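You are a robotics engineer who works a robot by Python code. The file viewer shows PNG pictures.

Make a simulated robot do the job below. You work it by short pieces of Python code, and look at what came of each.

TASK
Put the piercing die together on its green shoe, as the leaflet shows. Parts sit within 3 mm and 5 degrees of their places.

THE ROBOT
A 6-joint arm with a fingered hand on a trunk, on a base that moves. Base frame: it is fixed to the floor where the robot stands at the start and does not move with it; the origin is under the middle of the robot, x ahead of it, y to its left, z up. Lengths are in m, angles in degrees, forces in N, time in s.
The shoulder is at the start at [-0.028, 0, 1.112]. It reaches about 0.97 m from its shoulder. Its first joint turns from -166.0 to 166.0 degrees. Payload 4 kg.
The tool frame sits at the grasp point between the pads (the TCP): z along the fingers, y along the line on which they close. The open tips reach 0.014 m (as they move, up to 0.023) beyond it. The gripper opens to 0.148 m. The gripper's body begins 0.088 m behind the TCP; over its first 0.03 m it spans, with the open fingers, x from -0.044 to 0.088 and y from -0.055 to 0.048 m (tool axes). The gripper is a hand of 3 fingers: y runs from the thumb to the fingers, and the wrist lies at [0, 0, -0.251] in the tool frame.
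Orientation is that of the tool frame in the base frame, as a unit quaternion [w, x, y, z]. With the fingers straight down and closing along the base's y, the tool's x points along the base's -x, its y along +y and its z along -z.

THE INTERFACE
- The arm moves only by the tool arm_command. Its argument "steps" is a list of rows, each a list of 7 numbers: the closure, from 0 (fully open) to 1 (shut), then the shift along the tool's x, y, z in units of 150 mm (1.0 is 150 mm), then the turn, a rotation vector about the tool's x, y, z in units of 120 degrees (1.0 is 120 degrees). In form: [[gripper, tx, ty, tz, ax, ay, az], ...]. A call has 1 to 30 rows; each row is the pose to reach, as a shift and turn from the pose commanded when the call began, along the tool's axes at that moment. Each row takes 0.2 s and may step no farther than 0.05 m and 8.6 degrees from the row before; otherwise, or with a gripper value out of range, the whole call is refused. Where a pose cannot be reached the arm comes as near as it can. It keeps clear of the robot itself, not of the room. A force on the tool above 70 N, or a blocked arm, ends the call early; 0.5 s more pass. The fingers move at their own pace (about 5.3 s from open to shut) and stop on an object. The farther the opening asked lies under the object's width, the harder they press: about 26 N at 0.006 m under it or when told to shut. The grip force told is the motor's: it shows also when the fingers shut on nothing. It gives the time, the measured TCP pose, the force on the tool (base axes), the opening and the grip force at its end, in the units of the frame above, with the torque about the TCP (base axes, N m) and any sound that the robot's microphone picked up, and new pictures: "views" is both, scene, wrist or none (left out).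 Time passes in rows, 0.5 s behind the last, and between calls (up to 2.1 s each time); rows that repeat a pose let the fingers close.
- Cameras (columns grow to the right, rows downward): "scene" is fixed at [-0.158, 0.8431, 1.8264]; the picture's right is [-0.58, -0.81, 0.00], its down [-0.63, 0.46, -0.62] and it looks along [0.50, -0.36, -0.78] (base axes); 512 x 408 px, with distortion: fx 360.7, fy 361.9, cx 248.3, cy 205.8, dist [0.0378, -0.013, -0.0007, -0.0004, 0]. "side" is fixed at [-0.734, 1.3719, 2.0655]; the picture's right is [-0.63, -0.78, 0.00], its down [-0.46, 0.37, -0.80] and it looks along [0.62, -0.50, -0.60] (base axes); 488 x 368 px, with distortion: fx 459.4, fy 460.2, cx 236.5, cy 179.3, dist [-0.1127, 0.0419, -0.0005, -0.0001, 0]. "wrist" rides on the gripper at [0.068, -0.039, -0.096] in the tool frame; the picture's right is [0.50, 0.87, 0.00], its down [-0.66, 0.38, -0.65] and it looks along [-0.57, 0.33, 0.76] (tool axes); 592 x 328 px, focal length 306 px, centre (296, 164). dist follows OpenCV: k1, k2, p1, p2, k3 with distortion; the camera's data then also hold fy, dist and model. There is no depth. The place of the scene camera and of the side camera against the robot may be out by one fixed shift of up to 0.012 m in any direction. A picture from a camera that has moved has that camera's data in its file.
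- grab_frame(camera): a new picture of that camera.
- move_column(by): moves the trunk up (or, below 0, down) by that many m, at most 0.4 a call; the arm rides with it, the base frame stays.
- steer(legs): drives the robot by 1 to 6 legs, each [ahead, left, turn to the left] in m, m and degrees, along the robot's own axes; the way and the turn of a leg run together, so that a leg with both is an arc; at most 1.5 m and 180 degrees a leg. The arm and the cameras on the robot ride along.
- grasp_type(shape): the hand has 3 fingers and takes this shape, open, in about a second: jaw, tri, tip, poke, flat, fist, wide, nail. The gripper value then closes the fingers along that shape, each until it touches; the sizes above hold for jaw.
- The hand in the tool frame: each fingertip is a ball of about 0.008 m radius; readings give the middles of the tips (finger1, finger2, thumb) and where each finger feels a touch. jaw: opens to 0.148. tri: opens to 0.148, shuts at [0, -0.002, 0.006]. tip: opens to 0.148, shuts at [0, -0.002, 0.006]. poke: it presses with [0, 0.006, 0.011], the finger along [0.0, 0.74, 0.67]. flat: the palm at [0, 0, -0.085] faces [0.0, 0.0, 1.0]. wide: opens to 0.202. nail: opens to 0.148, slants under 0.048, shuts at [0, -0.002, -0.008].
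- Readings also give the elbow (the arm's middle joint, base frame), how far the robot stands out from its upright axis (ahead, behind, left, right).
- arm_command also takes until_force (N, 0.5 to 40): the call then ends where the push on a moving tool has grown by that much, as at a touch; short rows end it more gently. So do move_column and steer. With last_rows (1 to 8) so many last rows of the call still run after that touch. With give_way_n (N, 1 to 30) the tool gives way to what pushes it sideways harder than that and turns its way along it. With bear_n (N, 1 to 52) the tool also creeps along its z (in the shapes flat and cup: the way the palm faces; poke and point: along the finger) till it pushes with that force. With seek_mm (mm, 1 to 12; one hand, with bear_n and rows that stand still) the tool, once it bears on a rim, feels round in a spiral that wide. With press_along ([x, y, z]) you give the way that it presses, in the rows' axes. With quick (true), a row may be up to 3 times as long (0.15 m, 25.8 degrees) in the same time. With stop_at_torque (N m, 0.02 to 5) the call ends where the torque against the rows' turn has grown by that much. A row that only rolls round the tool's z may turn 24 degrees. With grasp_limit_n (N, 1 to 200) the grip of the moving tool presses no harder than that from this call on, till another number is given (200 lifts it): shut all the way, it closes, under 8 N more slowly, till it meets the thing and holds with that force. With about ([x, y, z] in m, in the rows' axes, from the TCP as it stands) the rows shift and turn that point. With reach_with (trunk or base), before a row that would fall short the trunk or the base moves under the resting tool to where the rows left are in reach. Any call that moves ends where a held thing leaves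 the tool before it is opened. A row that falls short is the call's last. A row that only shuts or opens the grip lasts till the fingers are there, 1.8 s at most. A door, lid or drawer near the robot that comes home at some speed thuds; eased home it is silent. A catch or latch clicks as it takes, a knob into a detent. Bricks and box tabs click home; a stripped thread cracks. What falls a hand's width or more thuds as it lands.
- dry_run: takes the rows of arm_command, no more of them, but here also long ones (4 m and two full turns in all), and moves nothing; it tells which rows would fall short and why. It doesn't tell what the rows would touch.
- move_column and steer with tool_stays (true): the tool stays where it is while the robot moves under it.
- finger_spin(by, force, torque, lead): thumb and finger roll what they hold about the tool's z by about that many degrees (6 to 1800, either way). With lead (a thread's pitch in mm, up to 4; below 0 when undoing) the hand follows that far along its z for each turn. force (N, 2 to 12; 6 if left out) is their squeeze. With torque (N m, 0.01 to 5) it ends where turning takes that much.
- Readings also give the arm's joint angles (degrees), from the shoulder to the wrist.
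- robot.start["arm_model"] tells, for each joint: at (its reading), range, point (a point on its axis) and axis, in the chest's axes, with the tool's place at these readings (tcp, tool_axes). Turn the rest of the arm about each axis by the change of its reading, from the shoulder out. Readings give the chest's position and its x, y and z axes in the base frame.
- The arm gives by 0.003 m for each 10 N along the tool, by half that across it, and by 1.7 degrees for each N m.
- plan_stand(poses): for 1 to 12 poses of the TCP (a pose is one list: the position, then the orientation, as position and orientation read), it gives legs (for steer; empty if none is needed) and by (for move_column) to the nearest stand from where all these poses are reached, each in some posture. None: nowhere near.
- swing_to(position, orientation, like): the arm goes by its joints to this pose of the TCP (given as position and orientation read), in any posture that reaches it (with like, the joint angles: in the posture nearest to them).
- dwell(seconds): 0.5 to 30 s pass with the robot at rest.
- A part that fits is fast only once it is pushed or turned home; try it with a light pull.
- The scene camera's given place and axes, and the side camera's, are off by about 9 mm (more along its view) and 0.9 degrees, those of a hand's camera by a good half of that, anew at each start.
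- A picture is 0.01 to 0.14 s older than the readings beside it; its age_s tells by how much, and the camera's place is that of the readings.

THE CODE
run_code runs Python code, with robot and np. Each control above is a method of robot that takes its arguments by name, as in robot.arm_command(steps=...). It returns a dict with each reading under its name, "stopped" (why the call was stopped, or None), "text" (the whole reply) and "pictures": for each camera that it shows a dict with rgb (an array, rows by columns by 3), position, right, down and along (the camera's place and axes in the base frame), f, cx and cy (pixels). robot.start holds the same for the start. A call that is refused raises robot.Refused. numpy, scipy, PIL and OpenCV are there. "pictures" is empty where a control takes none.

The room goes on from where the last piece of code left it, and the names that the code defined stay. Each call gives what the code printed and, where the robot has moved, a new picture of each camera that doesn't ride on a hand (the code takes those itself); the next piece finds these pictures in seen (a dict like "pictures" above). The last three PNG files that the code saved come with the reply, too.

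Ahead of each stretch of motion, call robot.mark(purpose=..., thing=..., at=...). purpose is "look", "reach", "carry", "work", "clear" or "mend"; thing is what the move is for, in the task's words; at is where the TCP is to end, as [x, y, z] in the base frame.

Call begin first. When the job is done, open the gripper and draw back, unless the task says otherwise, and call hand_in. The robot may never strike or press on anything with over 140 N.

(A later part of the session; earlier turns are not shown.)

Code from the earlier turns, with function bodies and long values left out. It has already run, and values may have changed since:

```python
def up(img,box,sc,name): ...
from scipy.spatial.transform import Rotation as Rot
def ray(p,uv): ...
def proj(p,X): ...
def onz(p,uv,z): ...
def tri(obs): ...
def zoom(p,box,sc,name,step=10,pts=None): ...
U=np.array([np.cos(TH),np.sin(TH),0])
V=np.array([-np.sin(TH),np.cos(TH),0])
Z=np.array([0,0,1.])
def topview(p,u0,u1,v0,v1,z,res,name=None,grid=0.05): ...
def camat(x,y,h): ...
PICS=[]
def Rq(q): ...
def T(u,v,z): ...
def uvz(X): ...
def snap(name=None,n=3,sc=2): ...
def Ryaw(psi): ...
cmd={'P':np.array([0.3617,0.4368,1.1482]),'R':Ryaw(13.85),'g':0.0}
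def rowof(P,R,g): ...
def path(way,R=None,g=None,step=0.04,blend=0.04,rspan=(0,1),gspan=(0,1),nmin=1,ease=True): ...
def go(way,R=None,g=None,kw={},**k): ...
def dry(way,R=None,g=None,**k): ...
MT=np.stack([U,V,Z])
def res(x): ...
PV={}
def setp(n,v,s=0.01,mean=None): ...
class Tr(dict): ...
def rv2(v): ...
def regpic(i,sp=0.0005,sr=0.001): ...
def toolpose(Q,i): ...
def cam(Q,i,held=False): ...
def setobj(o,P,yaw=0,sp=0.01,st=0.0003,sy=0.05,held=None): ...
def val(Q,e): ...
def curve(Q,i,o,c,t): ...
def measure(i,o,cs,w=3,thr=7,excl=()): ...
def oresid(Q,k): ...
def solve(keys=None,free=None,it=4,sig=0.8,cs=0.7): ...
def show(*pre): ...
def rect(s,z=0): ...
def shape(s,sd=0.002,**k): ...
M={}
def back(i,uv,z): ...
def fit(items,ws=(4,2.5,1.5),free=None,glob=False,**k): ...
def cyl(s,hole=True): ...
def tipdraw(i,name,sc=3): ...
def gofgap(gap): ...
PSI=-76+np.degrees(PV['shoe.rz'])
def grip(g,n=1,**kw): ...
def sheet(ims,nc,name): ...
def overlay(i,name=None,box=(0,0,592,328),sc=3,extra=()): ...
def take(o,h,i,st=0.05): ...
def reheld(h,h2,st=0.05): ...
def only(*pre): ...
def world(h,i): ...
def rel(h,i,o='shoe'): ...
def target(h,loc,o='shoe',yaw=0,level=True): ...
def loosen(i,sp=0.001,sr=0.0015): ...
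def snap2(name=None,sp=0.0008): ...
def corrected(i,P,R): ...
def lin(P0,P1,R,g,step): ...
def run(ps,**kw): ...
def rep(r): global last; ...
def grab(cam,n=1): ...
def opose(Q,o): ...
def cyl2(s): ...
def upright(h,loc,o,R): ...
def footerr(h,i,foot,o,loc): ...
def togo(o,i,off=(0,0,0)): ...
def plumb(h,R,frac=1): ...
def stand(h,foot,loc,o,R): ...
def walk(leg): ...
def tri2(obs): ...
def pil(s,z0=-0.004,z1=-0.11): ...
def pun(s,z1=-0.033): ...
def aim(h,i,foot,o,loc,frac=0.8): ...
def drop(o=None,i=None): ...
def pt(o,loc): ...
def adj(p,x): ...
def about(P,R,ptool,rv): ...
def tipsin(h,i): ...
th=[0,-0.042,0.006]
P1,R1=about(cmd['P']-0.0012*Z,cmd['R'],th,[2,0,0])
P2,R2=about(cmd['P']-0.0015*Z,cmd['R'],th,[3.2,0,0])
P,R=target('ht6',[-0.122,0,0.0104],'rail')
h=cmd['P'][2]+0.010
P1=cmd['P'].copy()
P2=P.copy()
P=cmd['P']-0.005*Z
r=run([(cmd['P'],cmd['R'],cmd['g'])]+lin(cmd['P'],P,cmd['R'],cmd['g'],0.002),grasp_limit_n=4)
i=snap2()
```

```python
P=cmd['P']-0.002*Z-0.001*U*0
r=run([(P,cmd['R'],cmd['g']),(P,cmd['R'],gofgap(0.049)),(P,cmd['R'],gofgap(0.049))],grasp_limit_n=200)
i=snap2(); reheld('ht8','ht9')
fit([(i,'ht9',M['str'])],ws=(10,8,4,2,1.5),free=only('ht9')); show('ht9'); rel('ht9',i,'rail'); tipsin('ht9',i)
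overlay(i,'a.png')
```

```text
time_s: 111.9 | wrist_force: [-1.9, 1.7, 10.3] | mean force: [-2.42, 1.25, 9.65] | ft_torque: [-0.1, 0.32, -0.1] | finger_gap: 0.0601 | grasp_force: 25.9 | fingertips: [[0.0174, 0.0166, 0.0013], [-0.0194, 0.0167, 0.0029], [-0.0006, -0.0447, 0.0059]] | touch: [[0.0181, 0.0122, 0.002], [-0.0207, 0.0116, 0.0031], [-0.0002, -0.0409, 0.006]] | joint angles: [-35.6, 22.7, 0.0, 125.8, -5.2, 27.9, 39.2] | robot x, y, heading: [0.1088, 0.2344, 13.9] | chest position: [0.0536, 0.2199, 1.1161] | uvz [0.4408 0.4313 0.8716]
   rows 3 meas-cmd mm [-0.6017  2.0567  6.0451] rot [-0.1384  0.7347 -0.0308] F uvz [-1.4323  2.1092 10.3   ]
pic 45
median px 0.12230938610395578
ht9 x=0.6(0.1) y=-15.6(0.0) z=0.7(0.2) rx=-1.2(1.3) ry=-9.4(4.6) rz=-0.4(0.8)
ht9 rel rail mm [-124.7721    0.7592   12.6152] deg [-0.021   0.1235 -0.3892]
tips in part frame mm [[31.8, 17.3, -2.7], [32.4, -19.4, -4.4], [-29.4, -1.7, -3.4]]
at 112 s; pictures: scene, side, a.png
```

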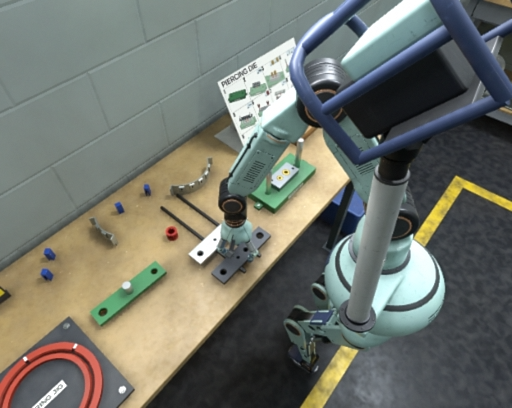

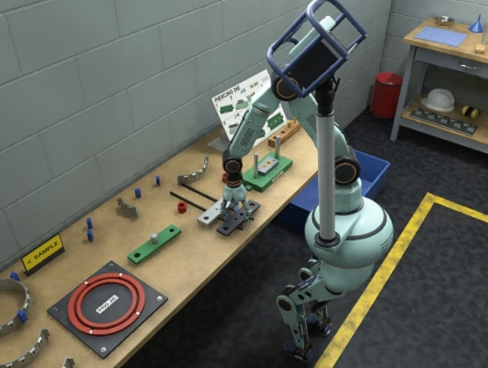

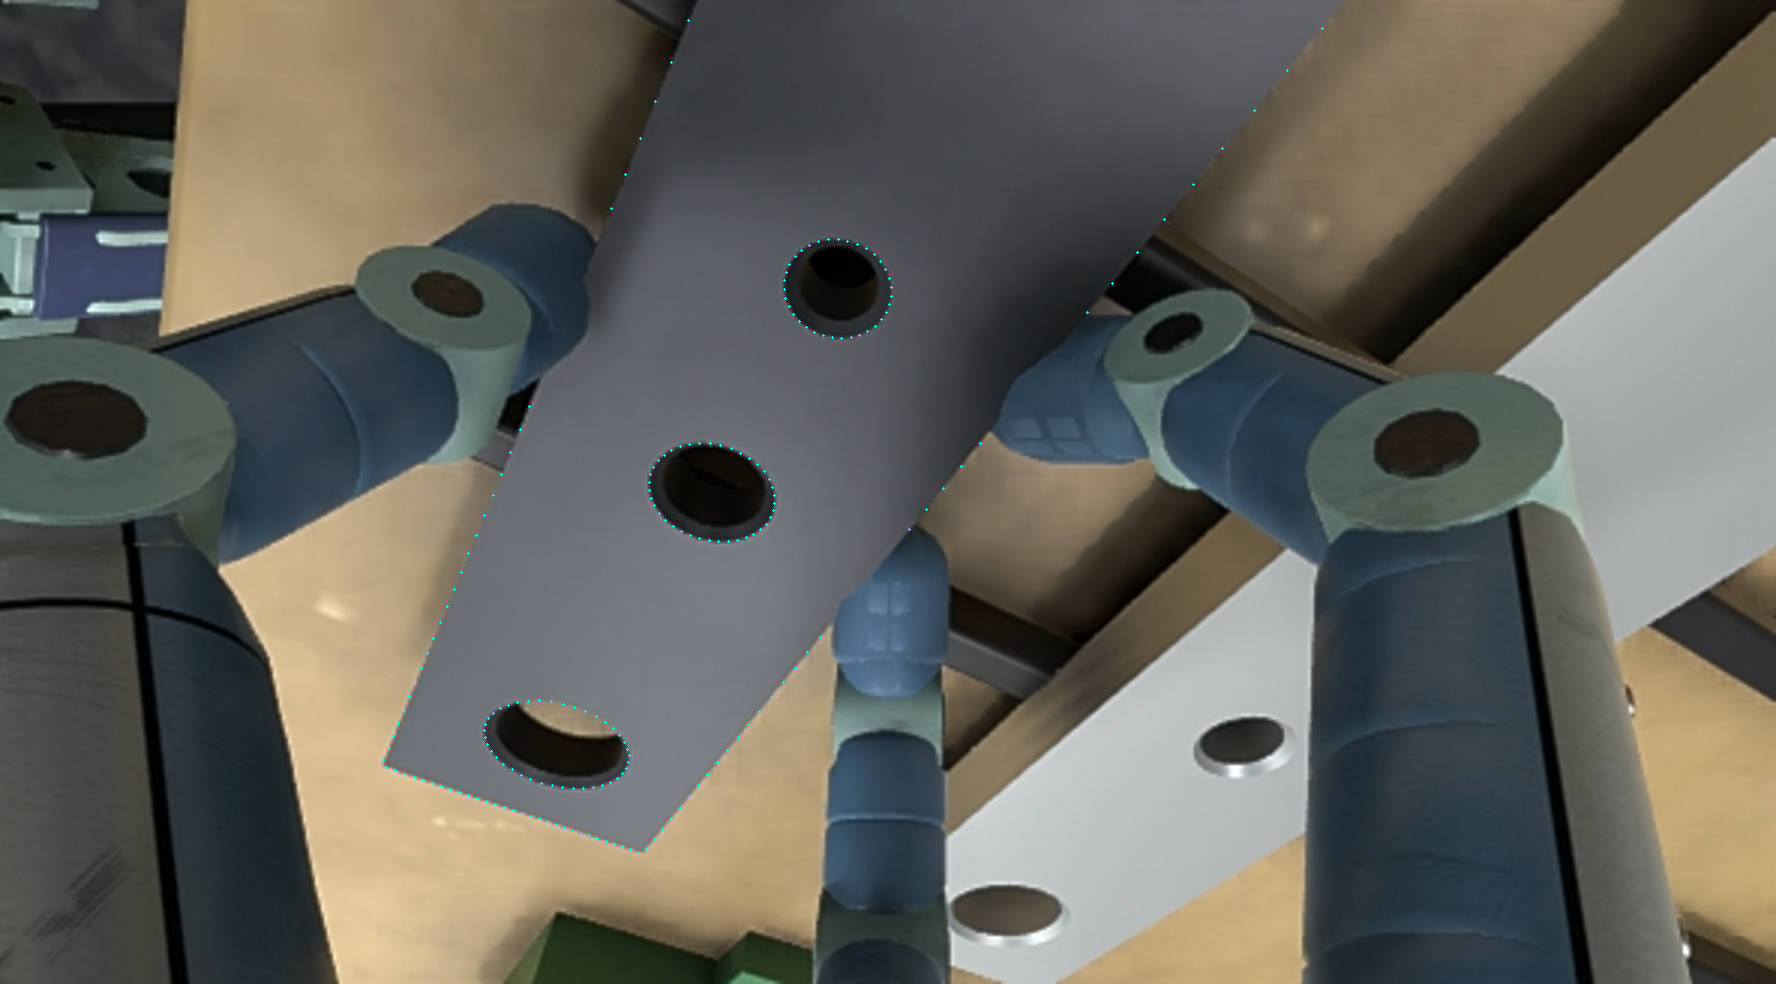

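```python
P,R=target('ht9',[0,0,0.124+0.0105]); P=P-T(0.0003,0.0003,0)
robot.mark(purpose='carry',thing='stripper plate',at=list(P-0.102*Z))
r=go([cmd['P']+0.05*Z,T(0.485,0.37,1.035)],R,step=0.028,blend=0.03,rspan=(0.1,0.9))
i=snap2(); reheld('ht9','ht10')
fit([(i,'ht10',M['str'])],ws=(8,4,2,1.5),free=only('ht10')); show('ht10'); rel('ht10',i); tipsin('ht10',i)
Po,Ro=opose(PV,'ht10'); depth=((PICS[i]['tips']-Po)@Ro)[:,2]
if r['stopped'] is None and depth.max()<-0.0012:
    P,R=target('ht10',[0,0,0.124+0.0105]); P=P-T(0.0003,0.0005,0)
    go([P+0.028*Z+0.015*V,P+0.009*Z],R,step=0.03,blend=0.02)
    i=snap2(); reheld('ht10','ht11')
    fit([(i,'ht11',M['str'])],ws=(4,2,1.5),free=only('ht11')); show('ht11'); rel('ht11',i); tipsin('ht11',i)
overlay(i,'a.png',extra=[('shoe',rect('S')),('blk2',rect('B')),('pB',pil('Q')),('pS',pil('R'))])
```

```text
time_s: 114.6 | wrist_force: [0.0, 0.6, -10.0] | ft_torque: [0.02, -0.11, 0.04] | finger_gap: 0.0602 | grasp_force: 26.0 | fingertips: [[0.0185, 0.0158, 0.0027], [-0.0221, 0.0147, 0.003], [-0.0006, -0.0447, 0.0059]] | touch: [[0.0191, 0.0108, 0.0031], [-0.0224, 0.0098, 0.0032], [0.0002, -0.0415, 0.0059]] | joint angles: [-26.6, 3.9, 0.0, 117.4, -2.3, 54.6, 26.7] | robot x, y, heading: [0.1088, 0.2344, 13.9] | chest position: [0.0529, 0.2199, 1.1165] | uvz [0.4861 0.3698 1.0349]
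   rows 9 meas-cmd mm [ 1.0986 -0.2137 -0.1   ] rot [-0.0619  0.046  -0.0035] F uvz [  0.1452   0.5822 -10.    ]
pic 46
median px 0.09661869550281763
ht10 x=0.1(0.1) y=-16.0(0.0) z=2.4(0.2) rx=0.9(1.3) ry=-13.7(4.8) rz=-5.1(0.8)
ht10 rel shoe mm [-43.0943 259.992  153.9535] deg [-0.0145 -0.7295 -0.3268]
tips in part frame mm [[31.2, 19.1, -2.7], [31.0, -21.5, -3.1], [-28.9, -1.4, -1.3]]
time_s: 118.0 | wrist_force: [-0.6, 0.4, -9.6] | ft_torque: [0.05, -0.17, -0.02] | finger_gap: 0.0592 | grasp_force: 26.2 | fingertips: [[0.0194, 0.0163, 0.0027], [-0.0218, 0.0147, 0.0042], [-0.0006, -0.0447, 0.0059]] | touch: [[0.0193, 0.0112, 0.003], [-0.0219, 0.011, 0.0037], [-0.0006, -0.0407, 0.0055]] | joint angles: [13.2, 6.6, 0.0, 114.9, 1.2, 54.8, -15.2] | robot x, y, heading: [0.1088, 0.2344, 13.9] | chest position: [0.053, 0.2196, 1.1165] | uvz [0.5284 0.1098 1.0238]
   rows 12 meas-cmd mm [-0.6096  0.4036 -0.8877] rot [-0.0032 -0.0046 -0.2011] F uvz [-0.4854  0.5333 -9.6   ]
pic 47
median px 0.11937885038868429
ht11 x=0.1(0.1) y=-15.8(0.0) z=2.7(0.2) rx=-5.9(1.3) ry=12.2(4.9) rz=-0.1(0.8)
ht11 rel shoe mm [ -0.476   -0.6891 143.0529] deg [-0.3637  0.6239 -0.2502]
tips in part frame mm [[31.6, 20.1, -1.9], [30.8, -21.1, -3.7], [-29.1, -1.3, -1.3]]
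at 118 s; pictures: scene, side, a.png
```

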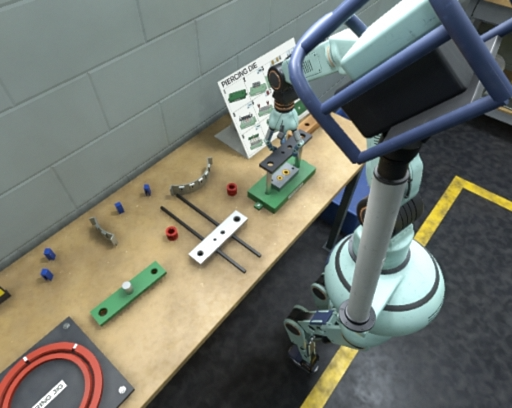

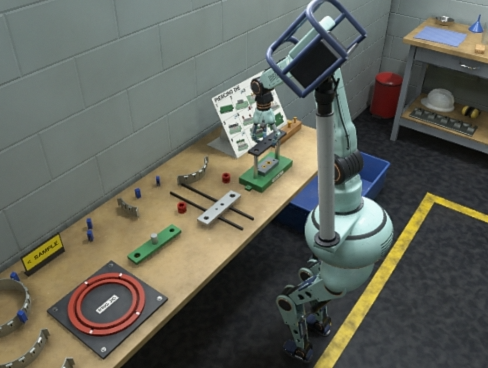

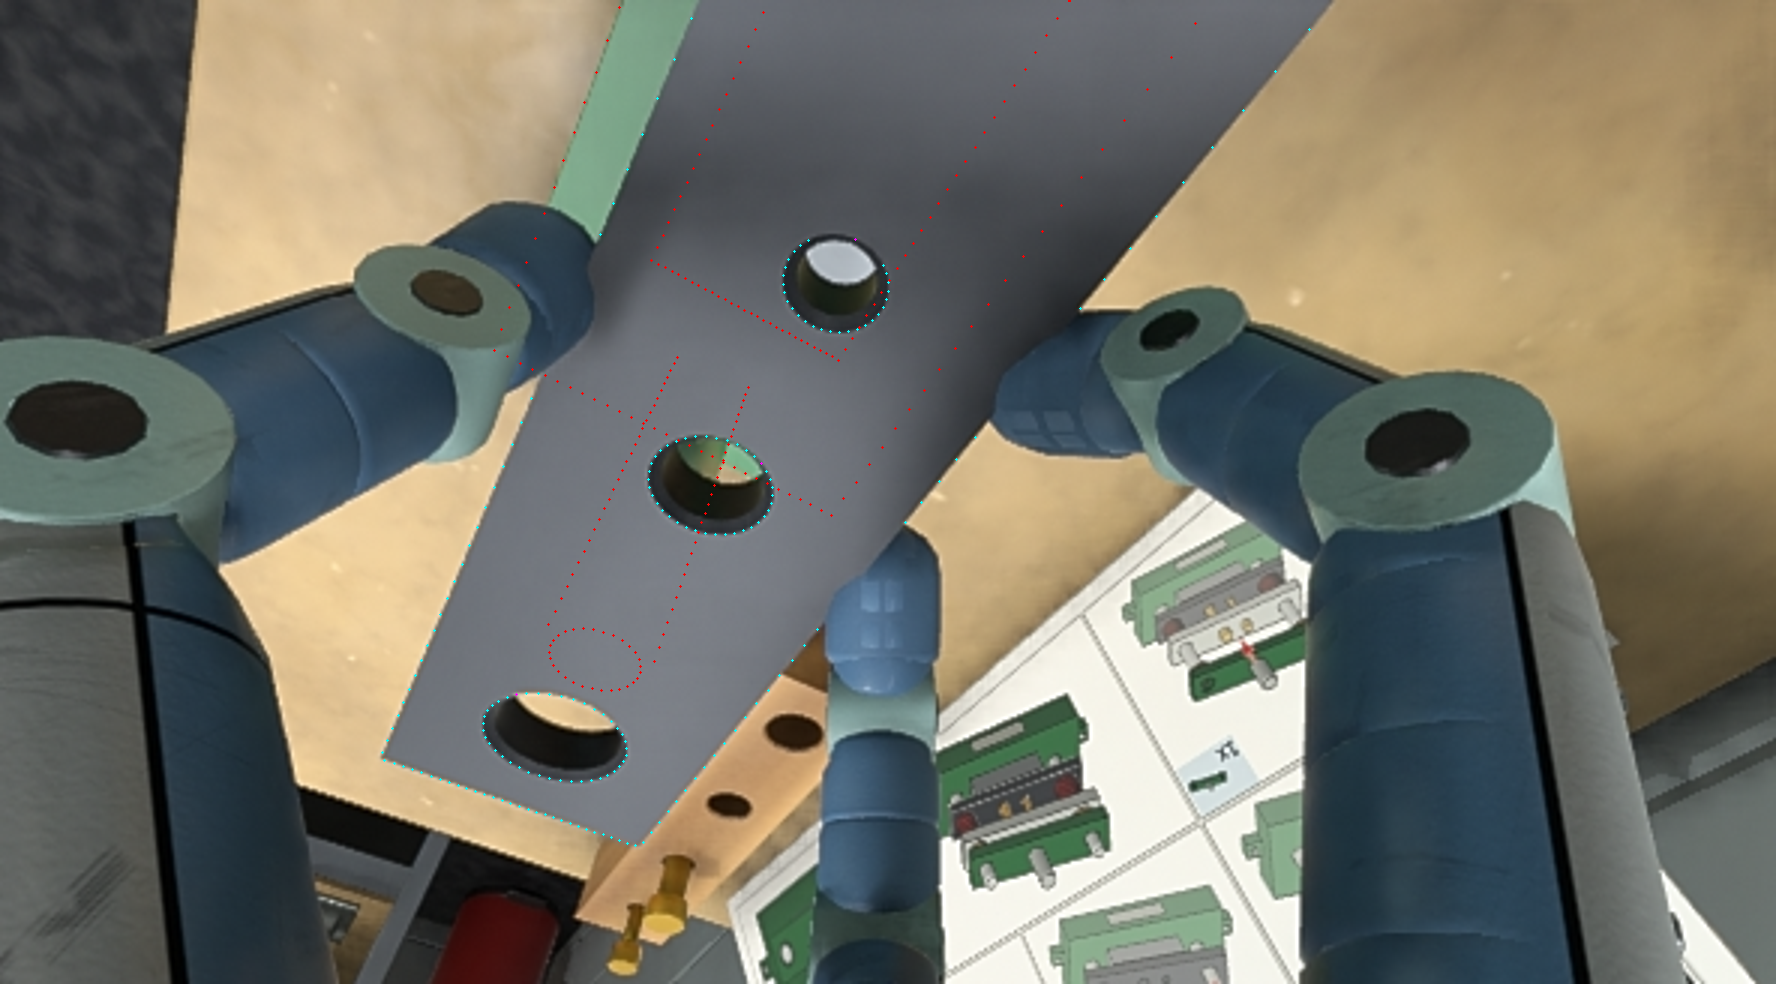

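```python
fit([(47,'shoe',[rect('S')[1]])],ws=(3,1.5),free=only('c47'),excl=[(0,66,592,328)]); rel('ht11',47)
P,R=corrected(47,*target('ht11',[0,-0.0002,0.124+0.0105])); Pm=P
R=Rot.from_matrix([R,R,cmd['R']]).mean().as_matrix(); print(uvz(P-cmd['P']))
r=run([(P+0.004*Z,R,cmd['g'])]+lin(P+0.004*Z,P-0.108*Z,R,cmd['g'],0.005),until_force=10)
print('depth',Pm[2]-r['position'][2])
i=snap2(); reheld('ht11','ht12')
fit([(i,'ht12',[c for c in M['str'] if c[-1]!='T.rB'])],ws=(5,3,2,1.5),free=only('ht12'))
fit([(i,'shoe',rect('S'))],ws=(3,2,1.5),free=only(f'c{i}')); rel('ht12',i)
overlay(i,'a.png')
```

```text
median px 0.43703444399145086
ht11 rel shoe mm [ -0.4314  -0.6877 143.0443] deg [-0.3646  0.6229 -0.2553]
[ 0.0004  0.0005 -0.0084]
time_s: 123.4 | wrist_force: [0.0, 0.2, -6.7] | ft_torque: [-0.05, -0.19, -0.02] | finger_gap: 0.0603 | grasp_force: 26.5 | fingertips: [[0.0184, 0.0163, 0.0024], [-0.0224, 0.0149, 0.003], [-0.0004, -0.0462, 0.0062]] | touch: [[0.0193, 0.0105, 0.0035], [-0.0219, 0.01, 0.0055], [-0.0005, -0.0421, 0.0053]] | joint angles: [12.7, 17.8, 0.0, 119.9, 1.8, 38.2, -15.8] | robot x, y, heading: [0.1088, 0.2344, 13.9] | chest position: [0.0528, 0.2196, 1.1164] | stopped in row 24: the force on the tool changed by as much as was asked; the commanded pose now lies on the row's line, as far along as the tool got | uvz [0.5298 0.1105 0.9176]
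   rows 24 meas-cmd mm [0.385  0.5345 0.    ] rot [-0.1929 -0.0049  0.1077] F uvz [ 0.0484  0.1941 -6.7   ]
depth 0.09871802763367965
pic 48
median px 0.10664944604310121
median px 0.12897732345705223
ht12 rel shoe mm [ 0.822  -0.2612 36.0093] deg [-0.3548  0.172  -0.0108]
at 123 s; pictures: scene, side, a.png
```

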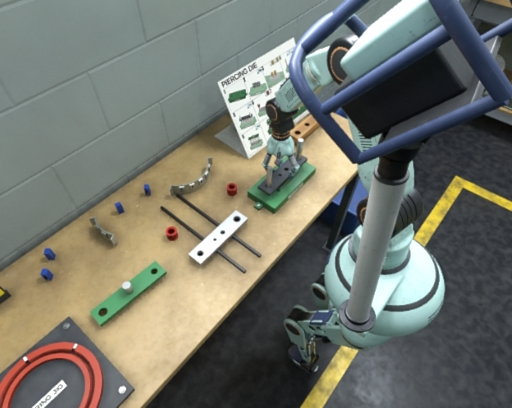

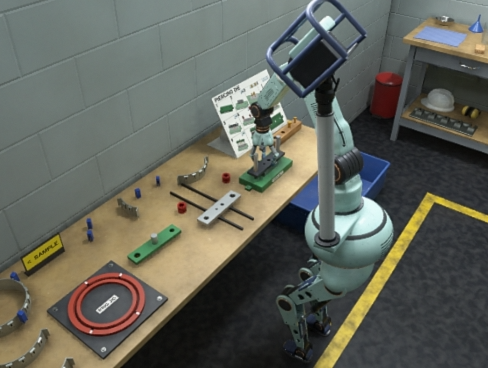

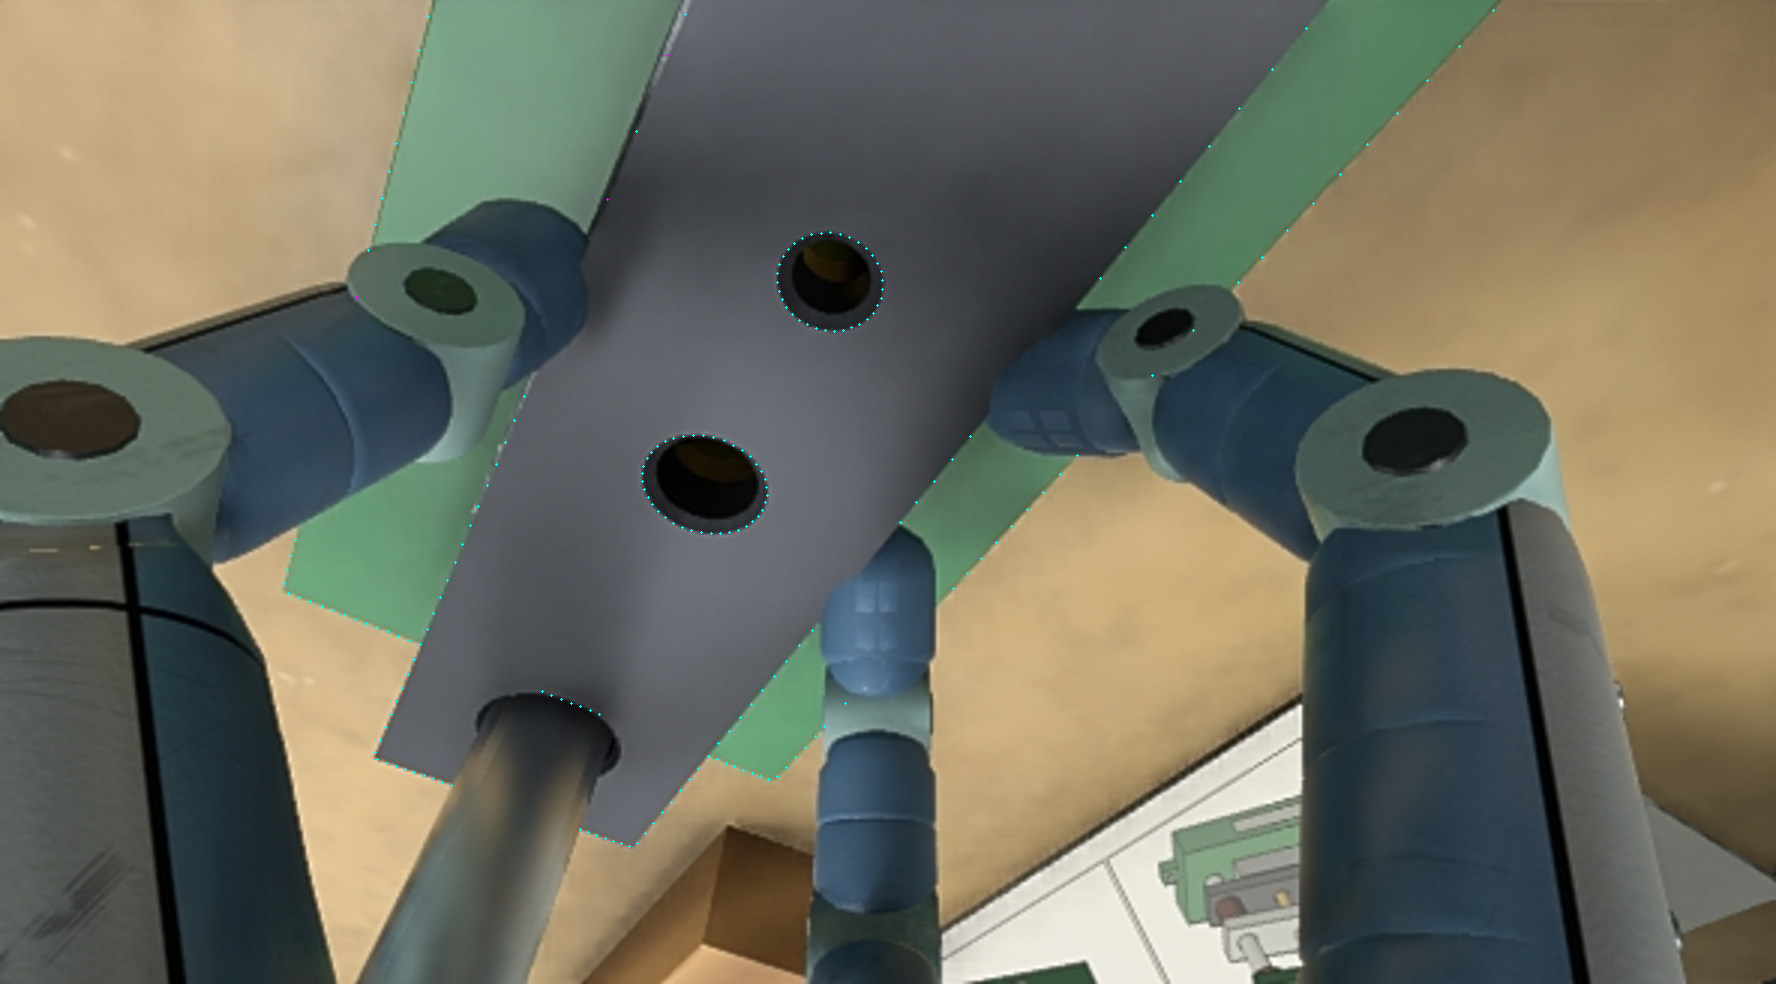

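```python
robot.mark(purpose='clear',thing='stripper plate',at=list(cmd['P']+0.12*Z))
r=grip(gofgap(0.088))
i=snap2(); setobj('str4',MT@pt('shoe',[0.0005,0,0.0335]),np.degrees(PV['shoe.rz']),st=0.01)
fit([(i,'shoe',rect('S'))],ws=(4,3,2,1.5),free=only(f'c{i}'),excl=[(140,200,238,300)])
fit([(i,'str4',[c for c in M['str'] if c[-1]!='T.rB'])],ws=(8,5,3,2,1.5),free=only('str4'))
def relw(o,b='shoe'):
    P,R=opose(PV,o); Ps,Rs=opose(PV,b); print(o,'rel',b,Rs.T@(P-Ps)*1000,Rot.from_matrix(Rs.T@R).as_rotvec(degrees=True))
relw('str4'); relw('blk2')
overlay(i,'a.png')
shape('P',h=15)
fit([(19,'blk2',[('line','-B.a','B.b','-B.h','B.a','B.b','-B.h')]),(30,'blk2',[('line','-B.a','B.b','-B.h',-0.005,'B.b','-B.h')]),(4,'pp',[('line','-P.a','-P.b','-P.h','-P.a',0.05,'-P.h')])],ws=(3,1.5),free=lambda n:n in('B.h','P.h'),thr=3); show('B','P','pp','blk')
overlay(19,'b.png',(250,0,420,110),7)
```

```text
time_s: 124.8 | wrist_force: [-0.3, 0.4, -0.2] | mean force: [-0.25, -0.37, -1.43] | ft_torque: [0.01, 0.03, 0.03] | finger_gap: 0.0861 | grasp_force: 0.0 | fingertips: [[0.0443, 0.0261, 0.0051], [-0.0445, 0.0262, 0.0065], [0.0003, -0.0504, 0.0061]] | joint angles: [12.6, 17.9, 0.0, 119.9, 1.8, 38.1, -15.7] | robot x, y, heading: [0.1088, 0.2344, 13.9] | chest position: [0.0526, 0.2196, 1.1165] | uvz [0.53   0.1111 0.917 ]
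   rows 1 meas-cmd mm [ 0.6272  1.0924 -0.6   ] rot [-0.1929 -0.0049  0.1077] F uvz [-0.1943  0.4607 -0.2   ]
pic 49
median px 0.13054445841208326
median px 0.11072648568432537
str4 rel shoe [-0.1848 -0.4561 33.6685] [-0.0578  0.1416 -0.1539]
blk2 rel shoe [-0.1561  0.4091 22.3493] [0.0085 0.0028 0.3553]
median px 0.191841055655862
B a=27.7(0.0) b=57.8(0.1) rd=5.3(0.0) r1=14.6(0.0) r2=11.2(0.0) h=21.9(0.3) du2=15.1(0.0) dv2=47.1(0.1)
P a=26.2(0.1) b=110.3(0.2) rB=12.5(0.1) rS=9.8(0.4) v1=-16.1(0.1) v2=20.1(0.1) r1=8.0(0.1) r2=5.5(0.1) h=14.1(0.1)
pp x=522.2(0.5) y=429.5(0.5) z=874.1(1.7) rx=0.0(0.3) ry=0.0(0.3) rz=2.4(1.3)
blk x=422.3(0.5) y=429.2(0.5) z=881.8(1.7) rx=0.1(0.3) ry=0.0(0.3) rz=3.8(1.4)
at 125 s; pictures: scene, side, a.png, b.png
```

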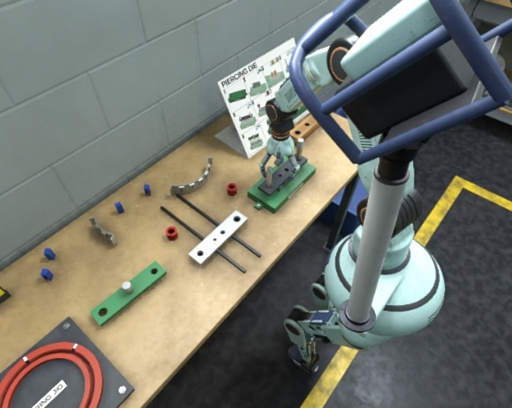

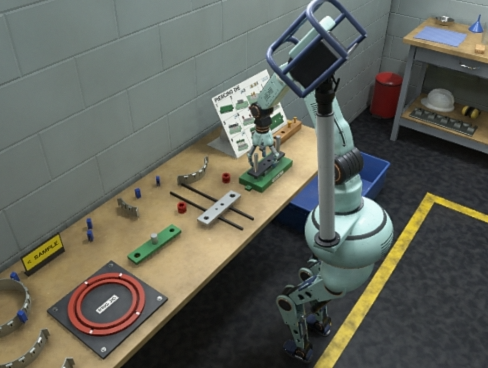

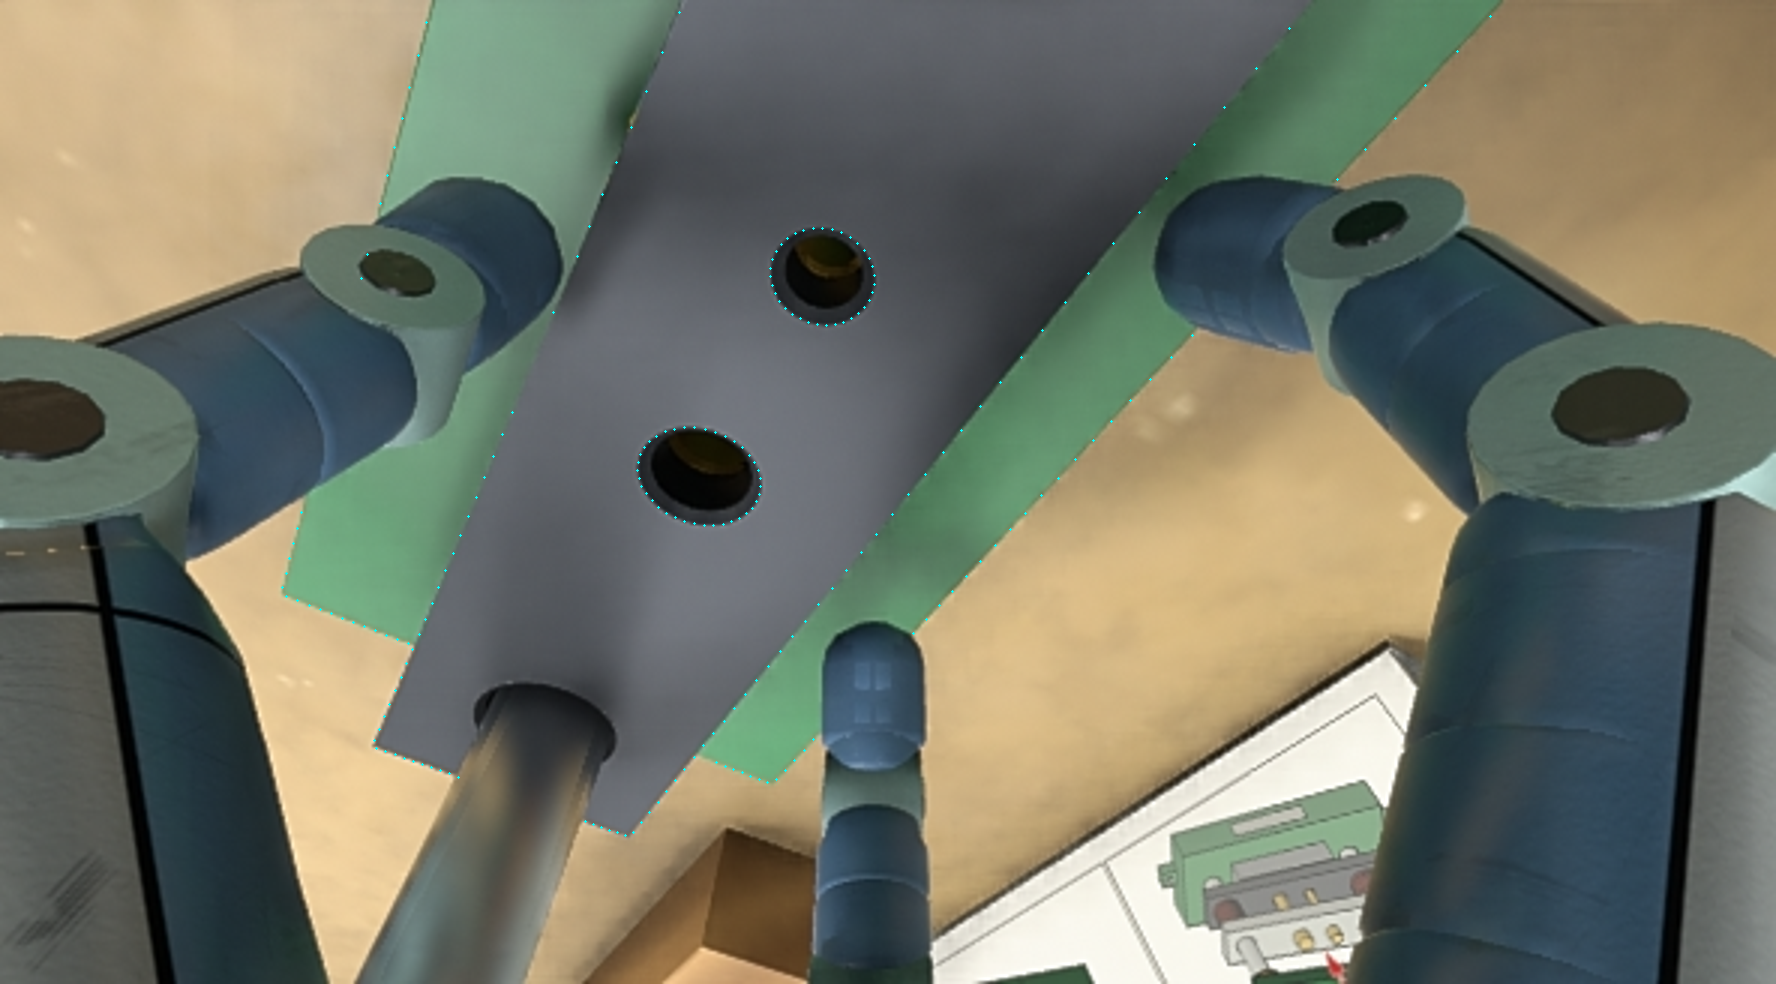

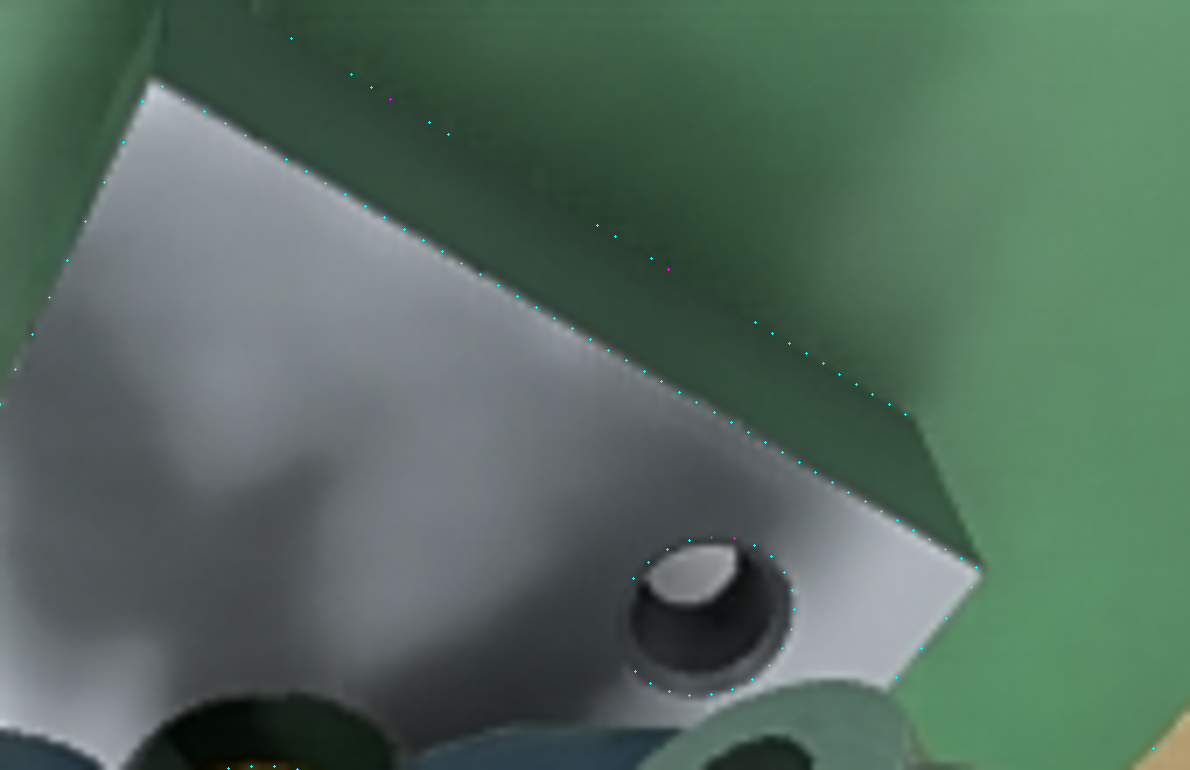

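```python
fit([(j,'sprA',M['sprA']) for j in(30,31,40)],ws=(3,1.5),free=only('sprA','G')); show('sprA','G','sprB','H')
B=pt('sprA',[0,0,0]); R=Ryaw(PSI)
robot.mark(purpose='reach',thing='spring',at=list(B-0.004*Z))
go([cmd['P']+0.045*Z,T(0.618,0.125,0.962),B+0.07*Z,B+0.03*Z],R,gofgap(0.056),step=0.032,blend=0.03,rspan=(0.1,0.7),gspan=(0.25,0.95))
i=snap2()
fit([(i,'sprA',M['sprA'])],ws=(4,2,1.5),free=only(f'c{i}')); togo('sprA',i); show(f'c{i}')
overlay(i,'a.png')
```

```text
median px 0.1454000199912117
sprA x=625.8(0.2) y=255.3(0.0) z=880.2(0.3) rx=0.0(0.3) ry=-0.0(0.3) rz=0.1(50.0)
G r=17.9(0.1) ri=11.5(0.1) h=31.4(0.3)
sprB x=646.5(0.6) y=519.2(0.5) z=881.0(1.7) rx=-0.0(0.3) ry=-0.0(0.3) rz=-0.3(50.0)
H r=17.8(0.1) ri=11.4(0.1) h=31.6(0.3)
time_s: 127.6 | wrist_force: [0.2, -0.4, -1.2] | ft_torque: [-0.04, 0.03, 0.02] | finger_gap: 0.053 | grasp_force: 0.0 | fingertips: [[0.0303, 0.0178, 0.0066], [-0.0294, 0.0163, 0.0051], [-0.0002, -0.034, 0.0064]] | joint angles: [-6.6, 25.9, 0.0, 105.6, -1.4, 40.2, 7.3] | robot x, y, heading: [0.1088, 0.2344, 13.9] | chest position: [0.0527, 0.2197, 1.1165] | uvz [0.6252 0.2564 0.9111]
   rows 12 meas-cmd mm [-0.5752  1.0543  0.9111] rot [-0.0901 -0.0708  0.0962] F uvz [ 0.0973 -0.4365 -1.2   ]
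pic 50
median px 0.13236039155245782
to go mm [  0.3514   0.0798 -30.6182]
c50 x=-0.3(0.1) rx=0.2(1.2) y=-0.3(0.1) ry=-0.2(1.2) z=-0.2(0.3) rz=-0.0(1.3)
at 128 s; pictures: scene, side, a.png
```

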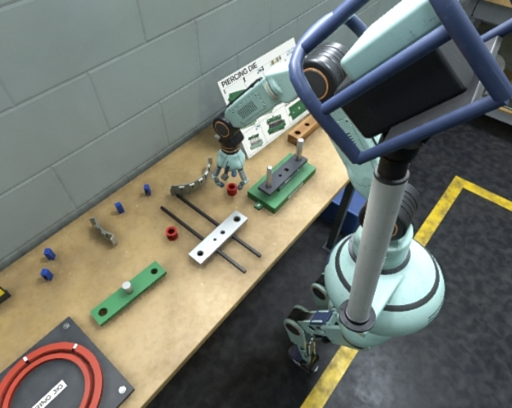

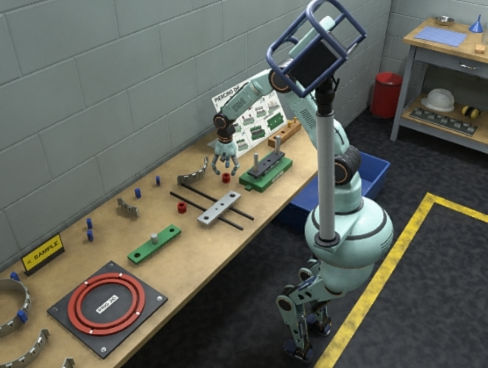

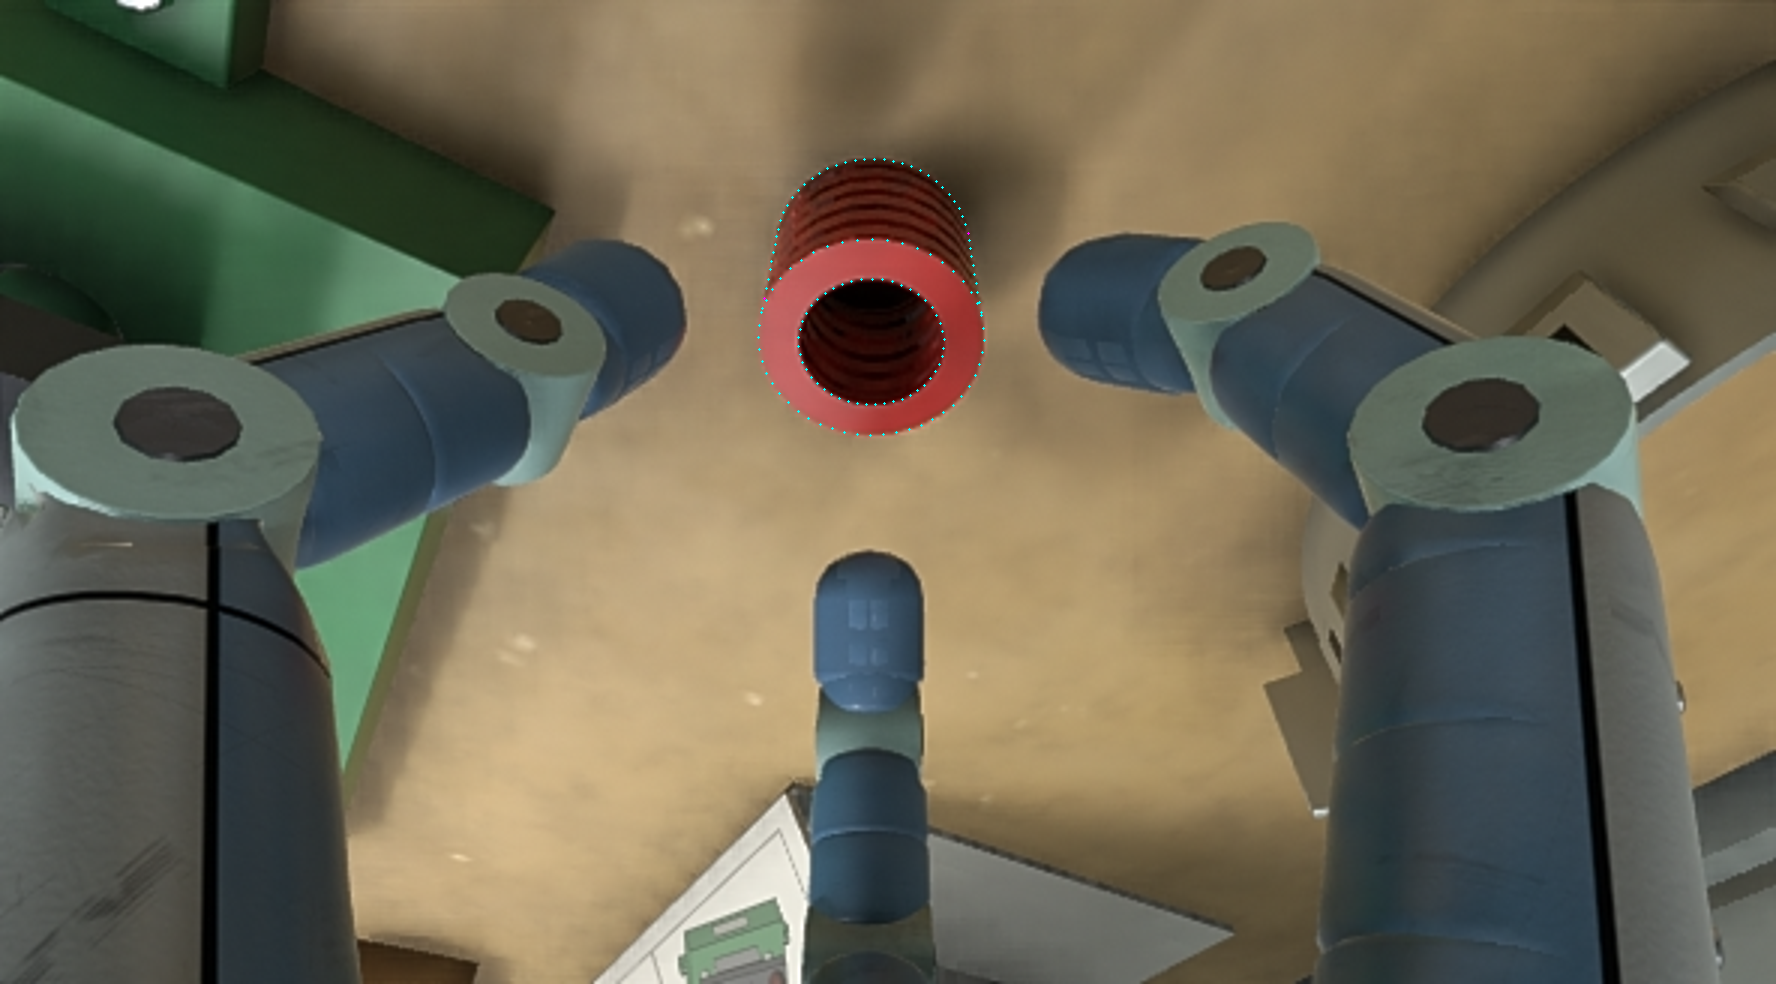

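```python
P=cmd['P']+togo('sprA',50,(-0.0004,-0.0003,-0.005))
r=run(path([P],g=gofgap(0.046),step=0.015,gspan=(0.3,1))+[(P,cmd['R'],gofgap(0.025))]*2,grasp_limit_n=16)
assert r['grasp_force']>7
i=snap2(); take('sprA','hg0',i)
fit([(i,'hg0',M['sprA'])],ws=(6,3,2,1.5),free=only('hg0')); show('hg0')
assert np.linalg.norm(opose(PV,'hg0')[0]-[0,0,-0.006])<0.003
R=plumb('hg0',Ryaw(PSI),0.6); P=stand('hg0',[0,0,-PV['G.h']],[0,-PV['S.p'],0.124],'shoe',R)-T(0.0005,0.0005,0)
robot.mark(purpose='carry',thing='spring',at=list(P-0.09*Z))
go([T(0.615,0.23,1.0),P+0.04*Z+0.02*U+0.03*V,P+0.012*Z],R,step=0.04,blend=0.05)
i=snap2(); reheld('hg0','hg1')
fit([(i,'hg1',M['sprA'])],ws=(4,2,1.5),free=only('hg1')); rel('hg1',i)
overlay(i,'a.png',extra=[('shoe',rect('S')),('str4',rect('T')),('pB',pil('Q',-0.006,-0.09))])
```

```text
to go mm [ -0.0485  -0.2203 -35.6182]
time_s: 129.8 | wrist_force: [0.4, -0.5, 0.7] | mean force: [0.08, -0.68, -0.19] | ft_torque: [0.01, 0.04, 0.01] | finger_gap: 0.0311 | grasp_force: 16.4 | fingertips: [[0.0193, 0.011, 0.0061], [-0.0198, 0.0107, 0.0057], [0.0006, -0.0228, 0.0052]] | touch: [[0.0151, 0.0089, 0.0064], [-0.0165, 0.0088, 0.005], [0.0005, -0.0173, 0.0058]] | joint angles: [-6.5, 29.8, 0.0, 106.1, -1.5, 35.8, 7.3] | robot x, y, heading: [0.1088, 0.2344, 13.9] | chest position: [0.0526, 0.2196, 1.1165] | uvz [0.6258 0.2557 0.8758]
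   rows 6 meas-cmd mm [0.1286 0.5959 1.2294] rot [ 0.0514 -0.251   0.0962] F uvz [ 0.2672 -0.5819  0.7   ]
pic 51
median px 0.13016835292677054
hg0 x=-0.6(0.1) y=-0.5(0.1) z=-6.0(0.2) rx=8.7(4.0) ry=6.1(4.7) rz=-0.1(50.0)
time_s: 132.9 | wrist_force: [0.2, 0.1, -2.0] | ft_torque: [0.0, -0.04, -0.02] | finger_gap: 0.0311 | grasp_force: 15.4 | fingertips: [[0.0193, 0.011, 0.0061], [-0.0204, 0.0112, 0.0047], [0.0006, -0.0228, 0.0052]] | touch: [[0.015, 0.0092, 0.0061], [-0.0167, 0.0088, 0.005], [0.0014, -0.017, 0.0054]] | joint angles: [26.5, 4.7, 0.0, 115.0, 4.5, 52.6, -29.4] | robot x, y, heading: [0.1088, 0.2344, 13.9] | chest position: [0.0527, 0.2196, 1.1165] | uvz [0.5122 0.0256 1.0423]
   rows 13 meas-cmd mm [-1.3396  1.1793  0.7708] rot [-0.0728  0.0345  0.0959] F uvz [ 0.2183  0.0486 -2.    ]
pic 52
median px 0.1494587443388079
hg1 rel shoe mm [ -0.7038 -85.0763 168.1065] deg [-0.1881  0.2857 -0.2011]
at 133 s; pictures: scene, side, a.png
```

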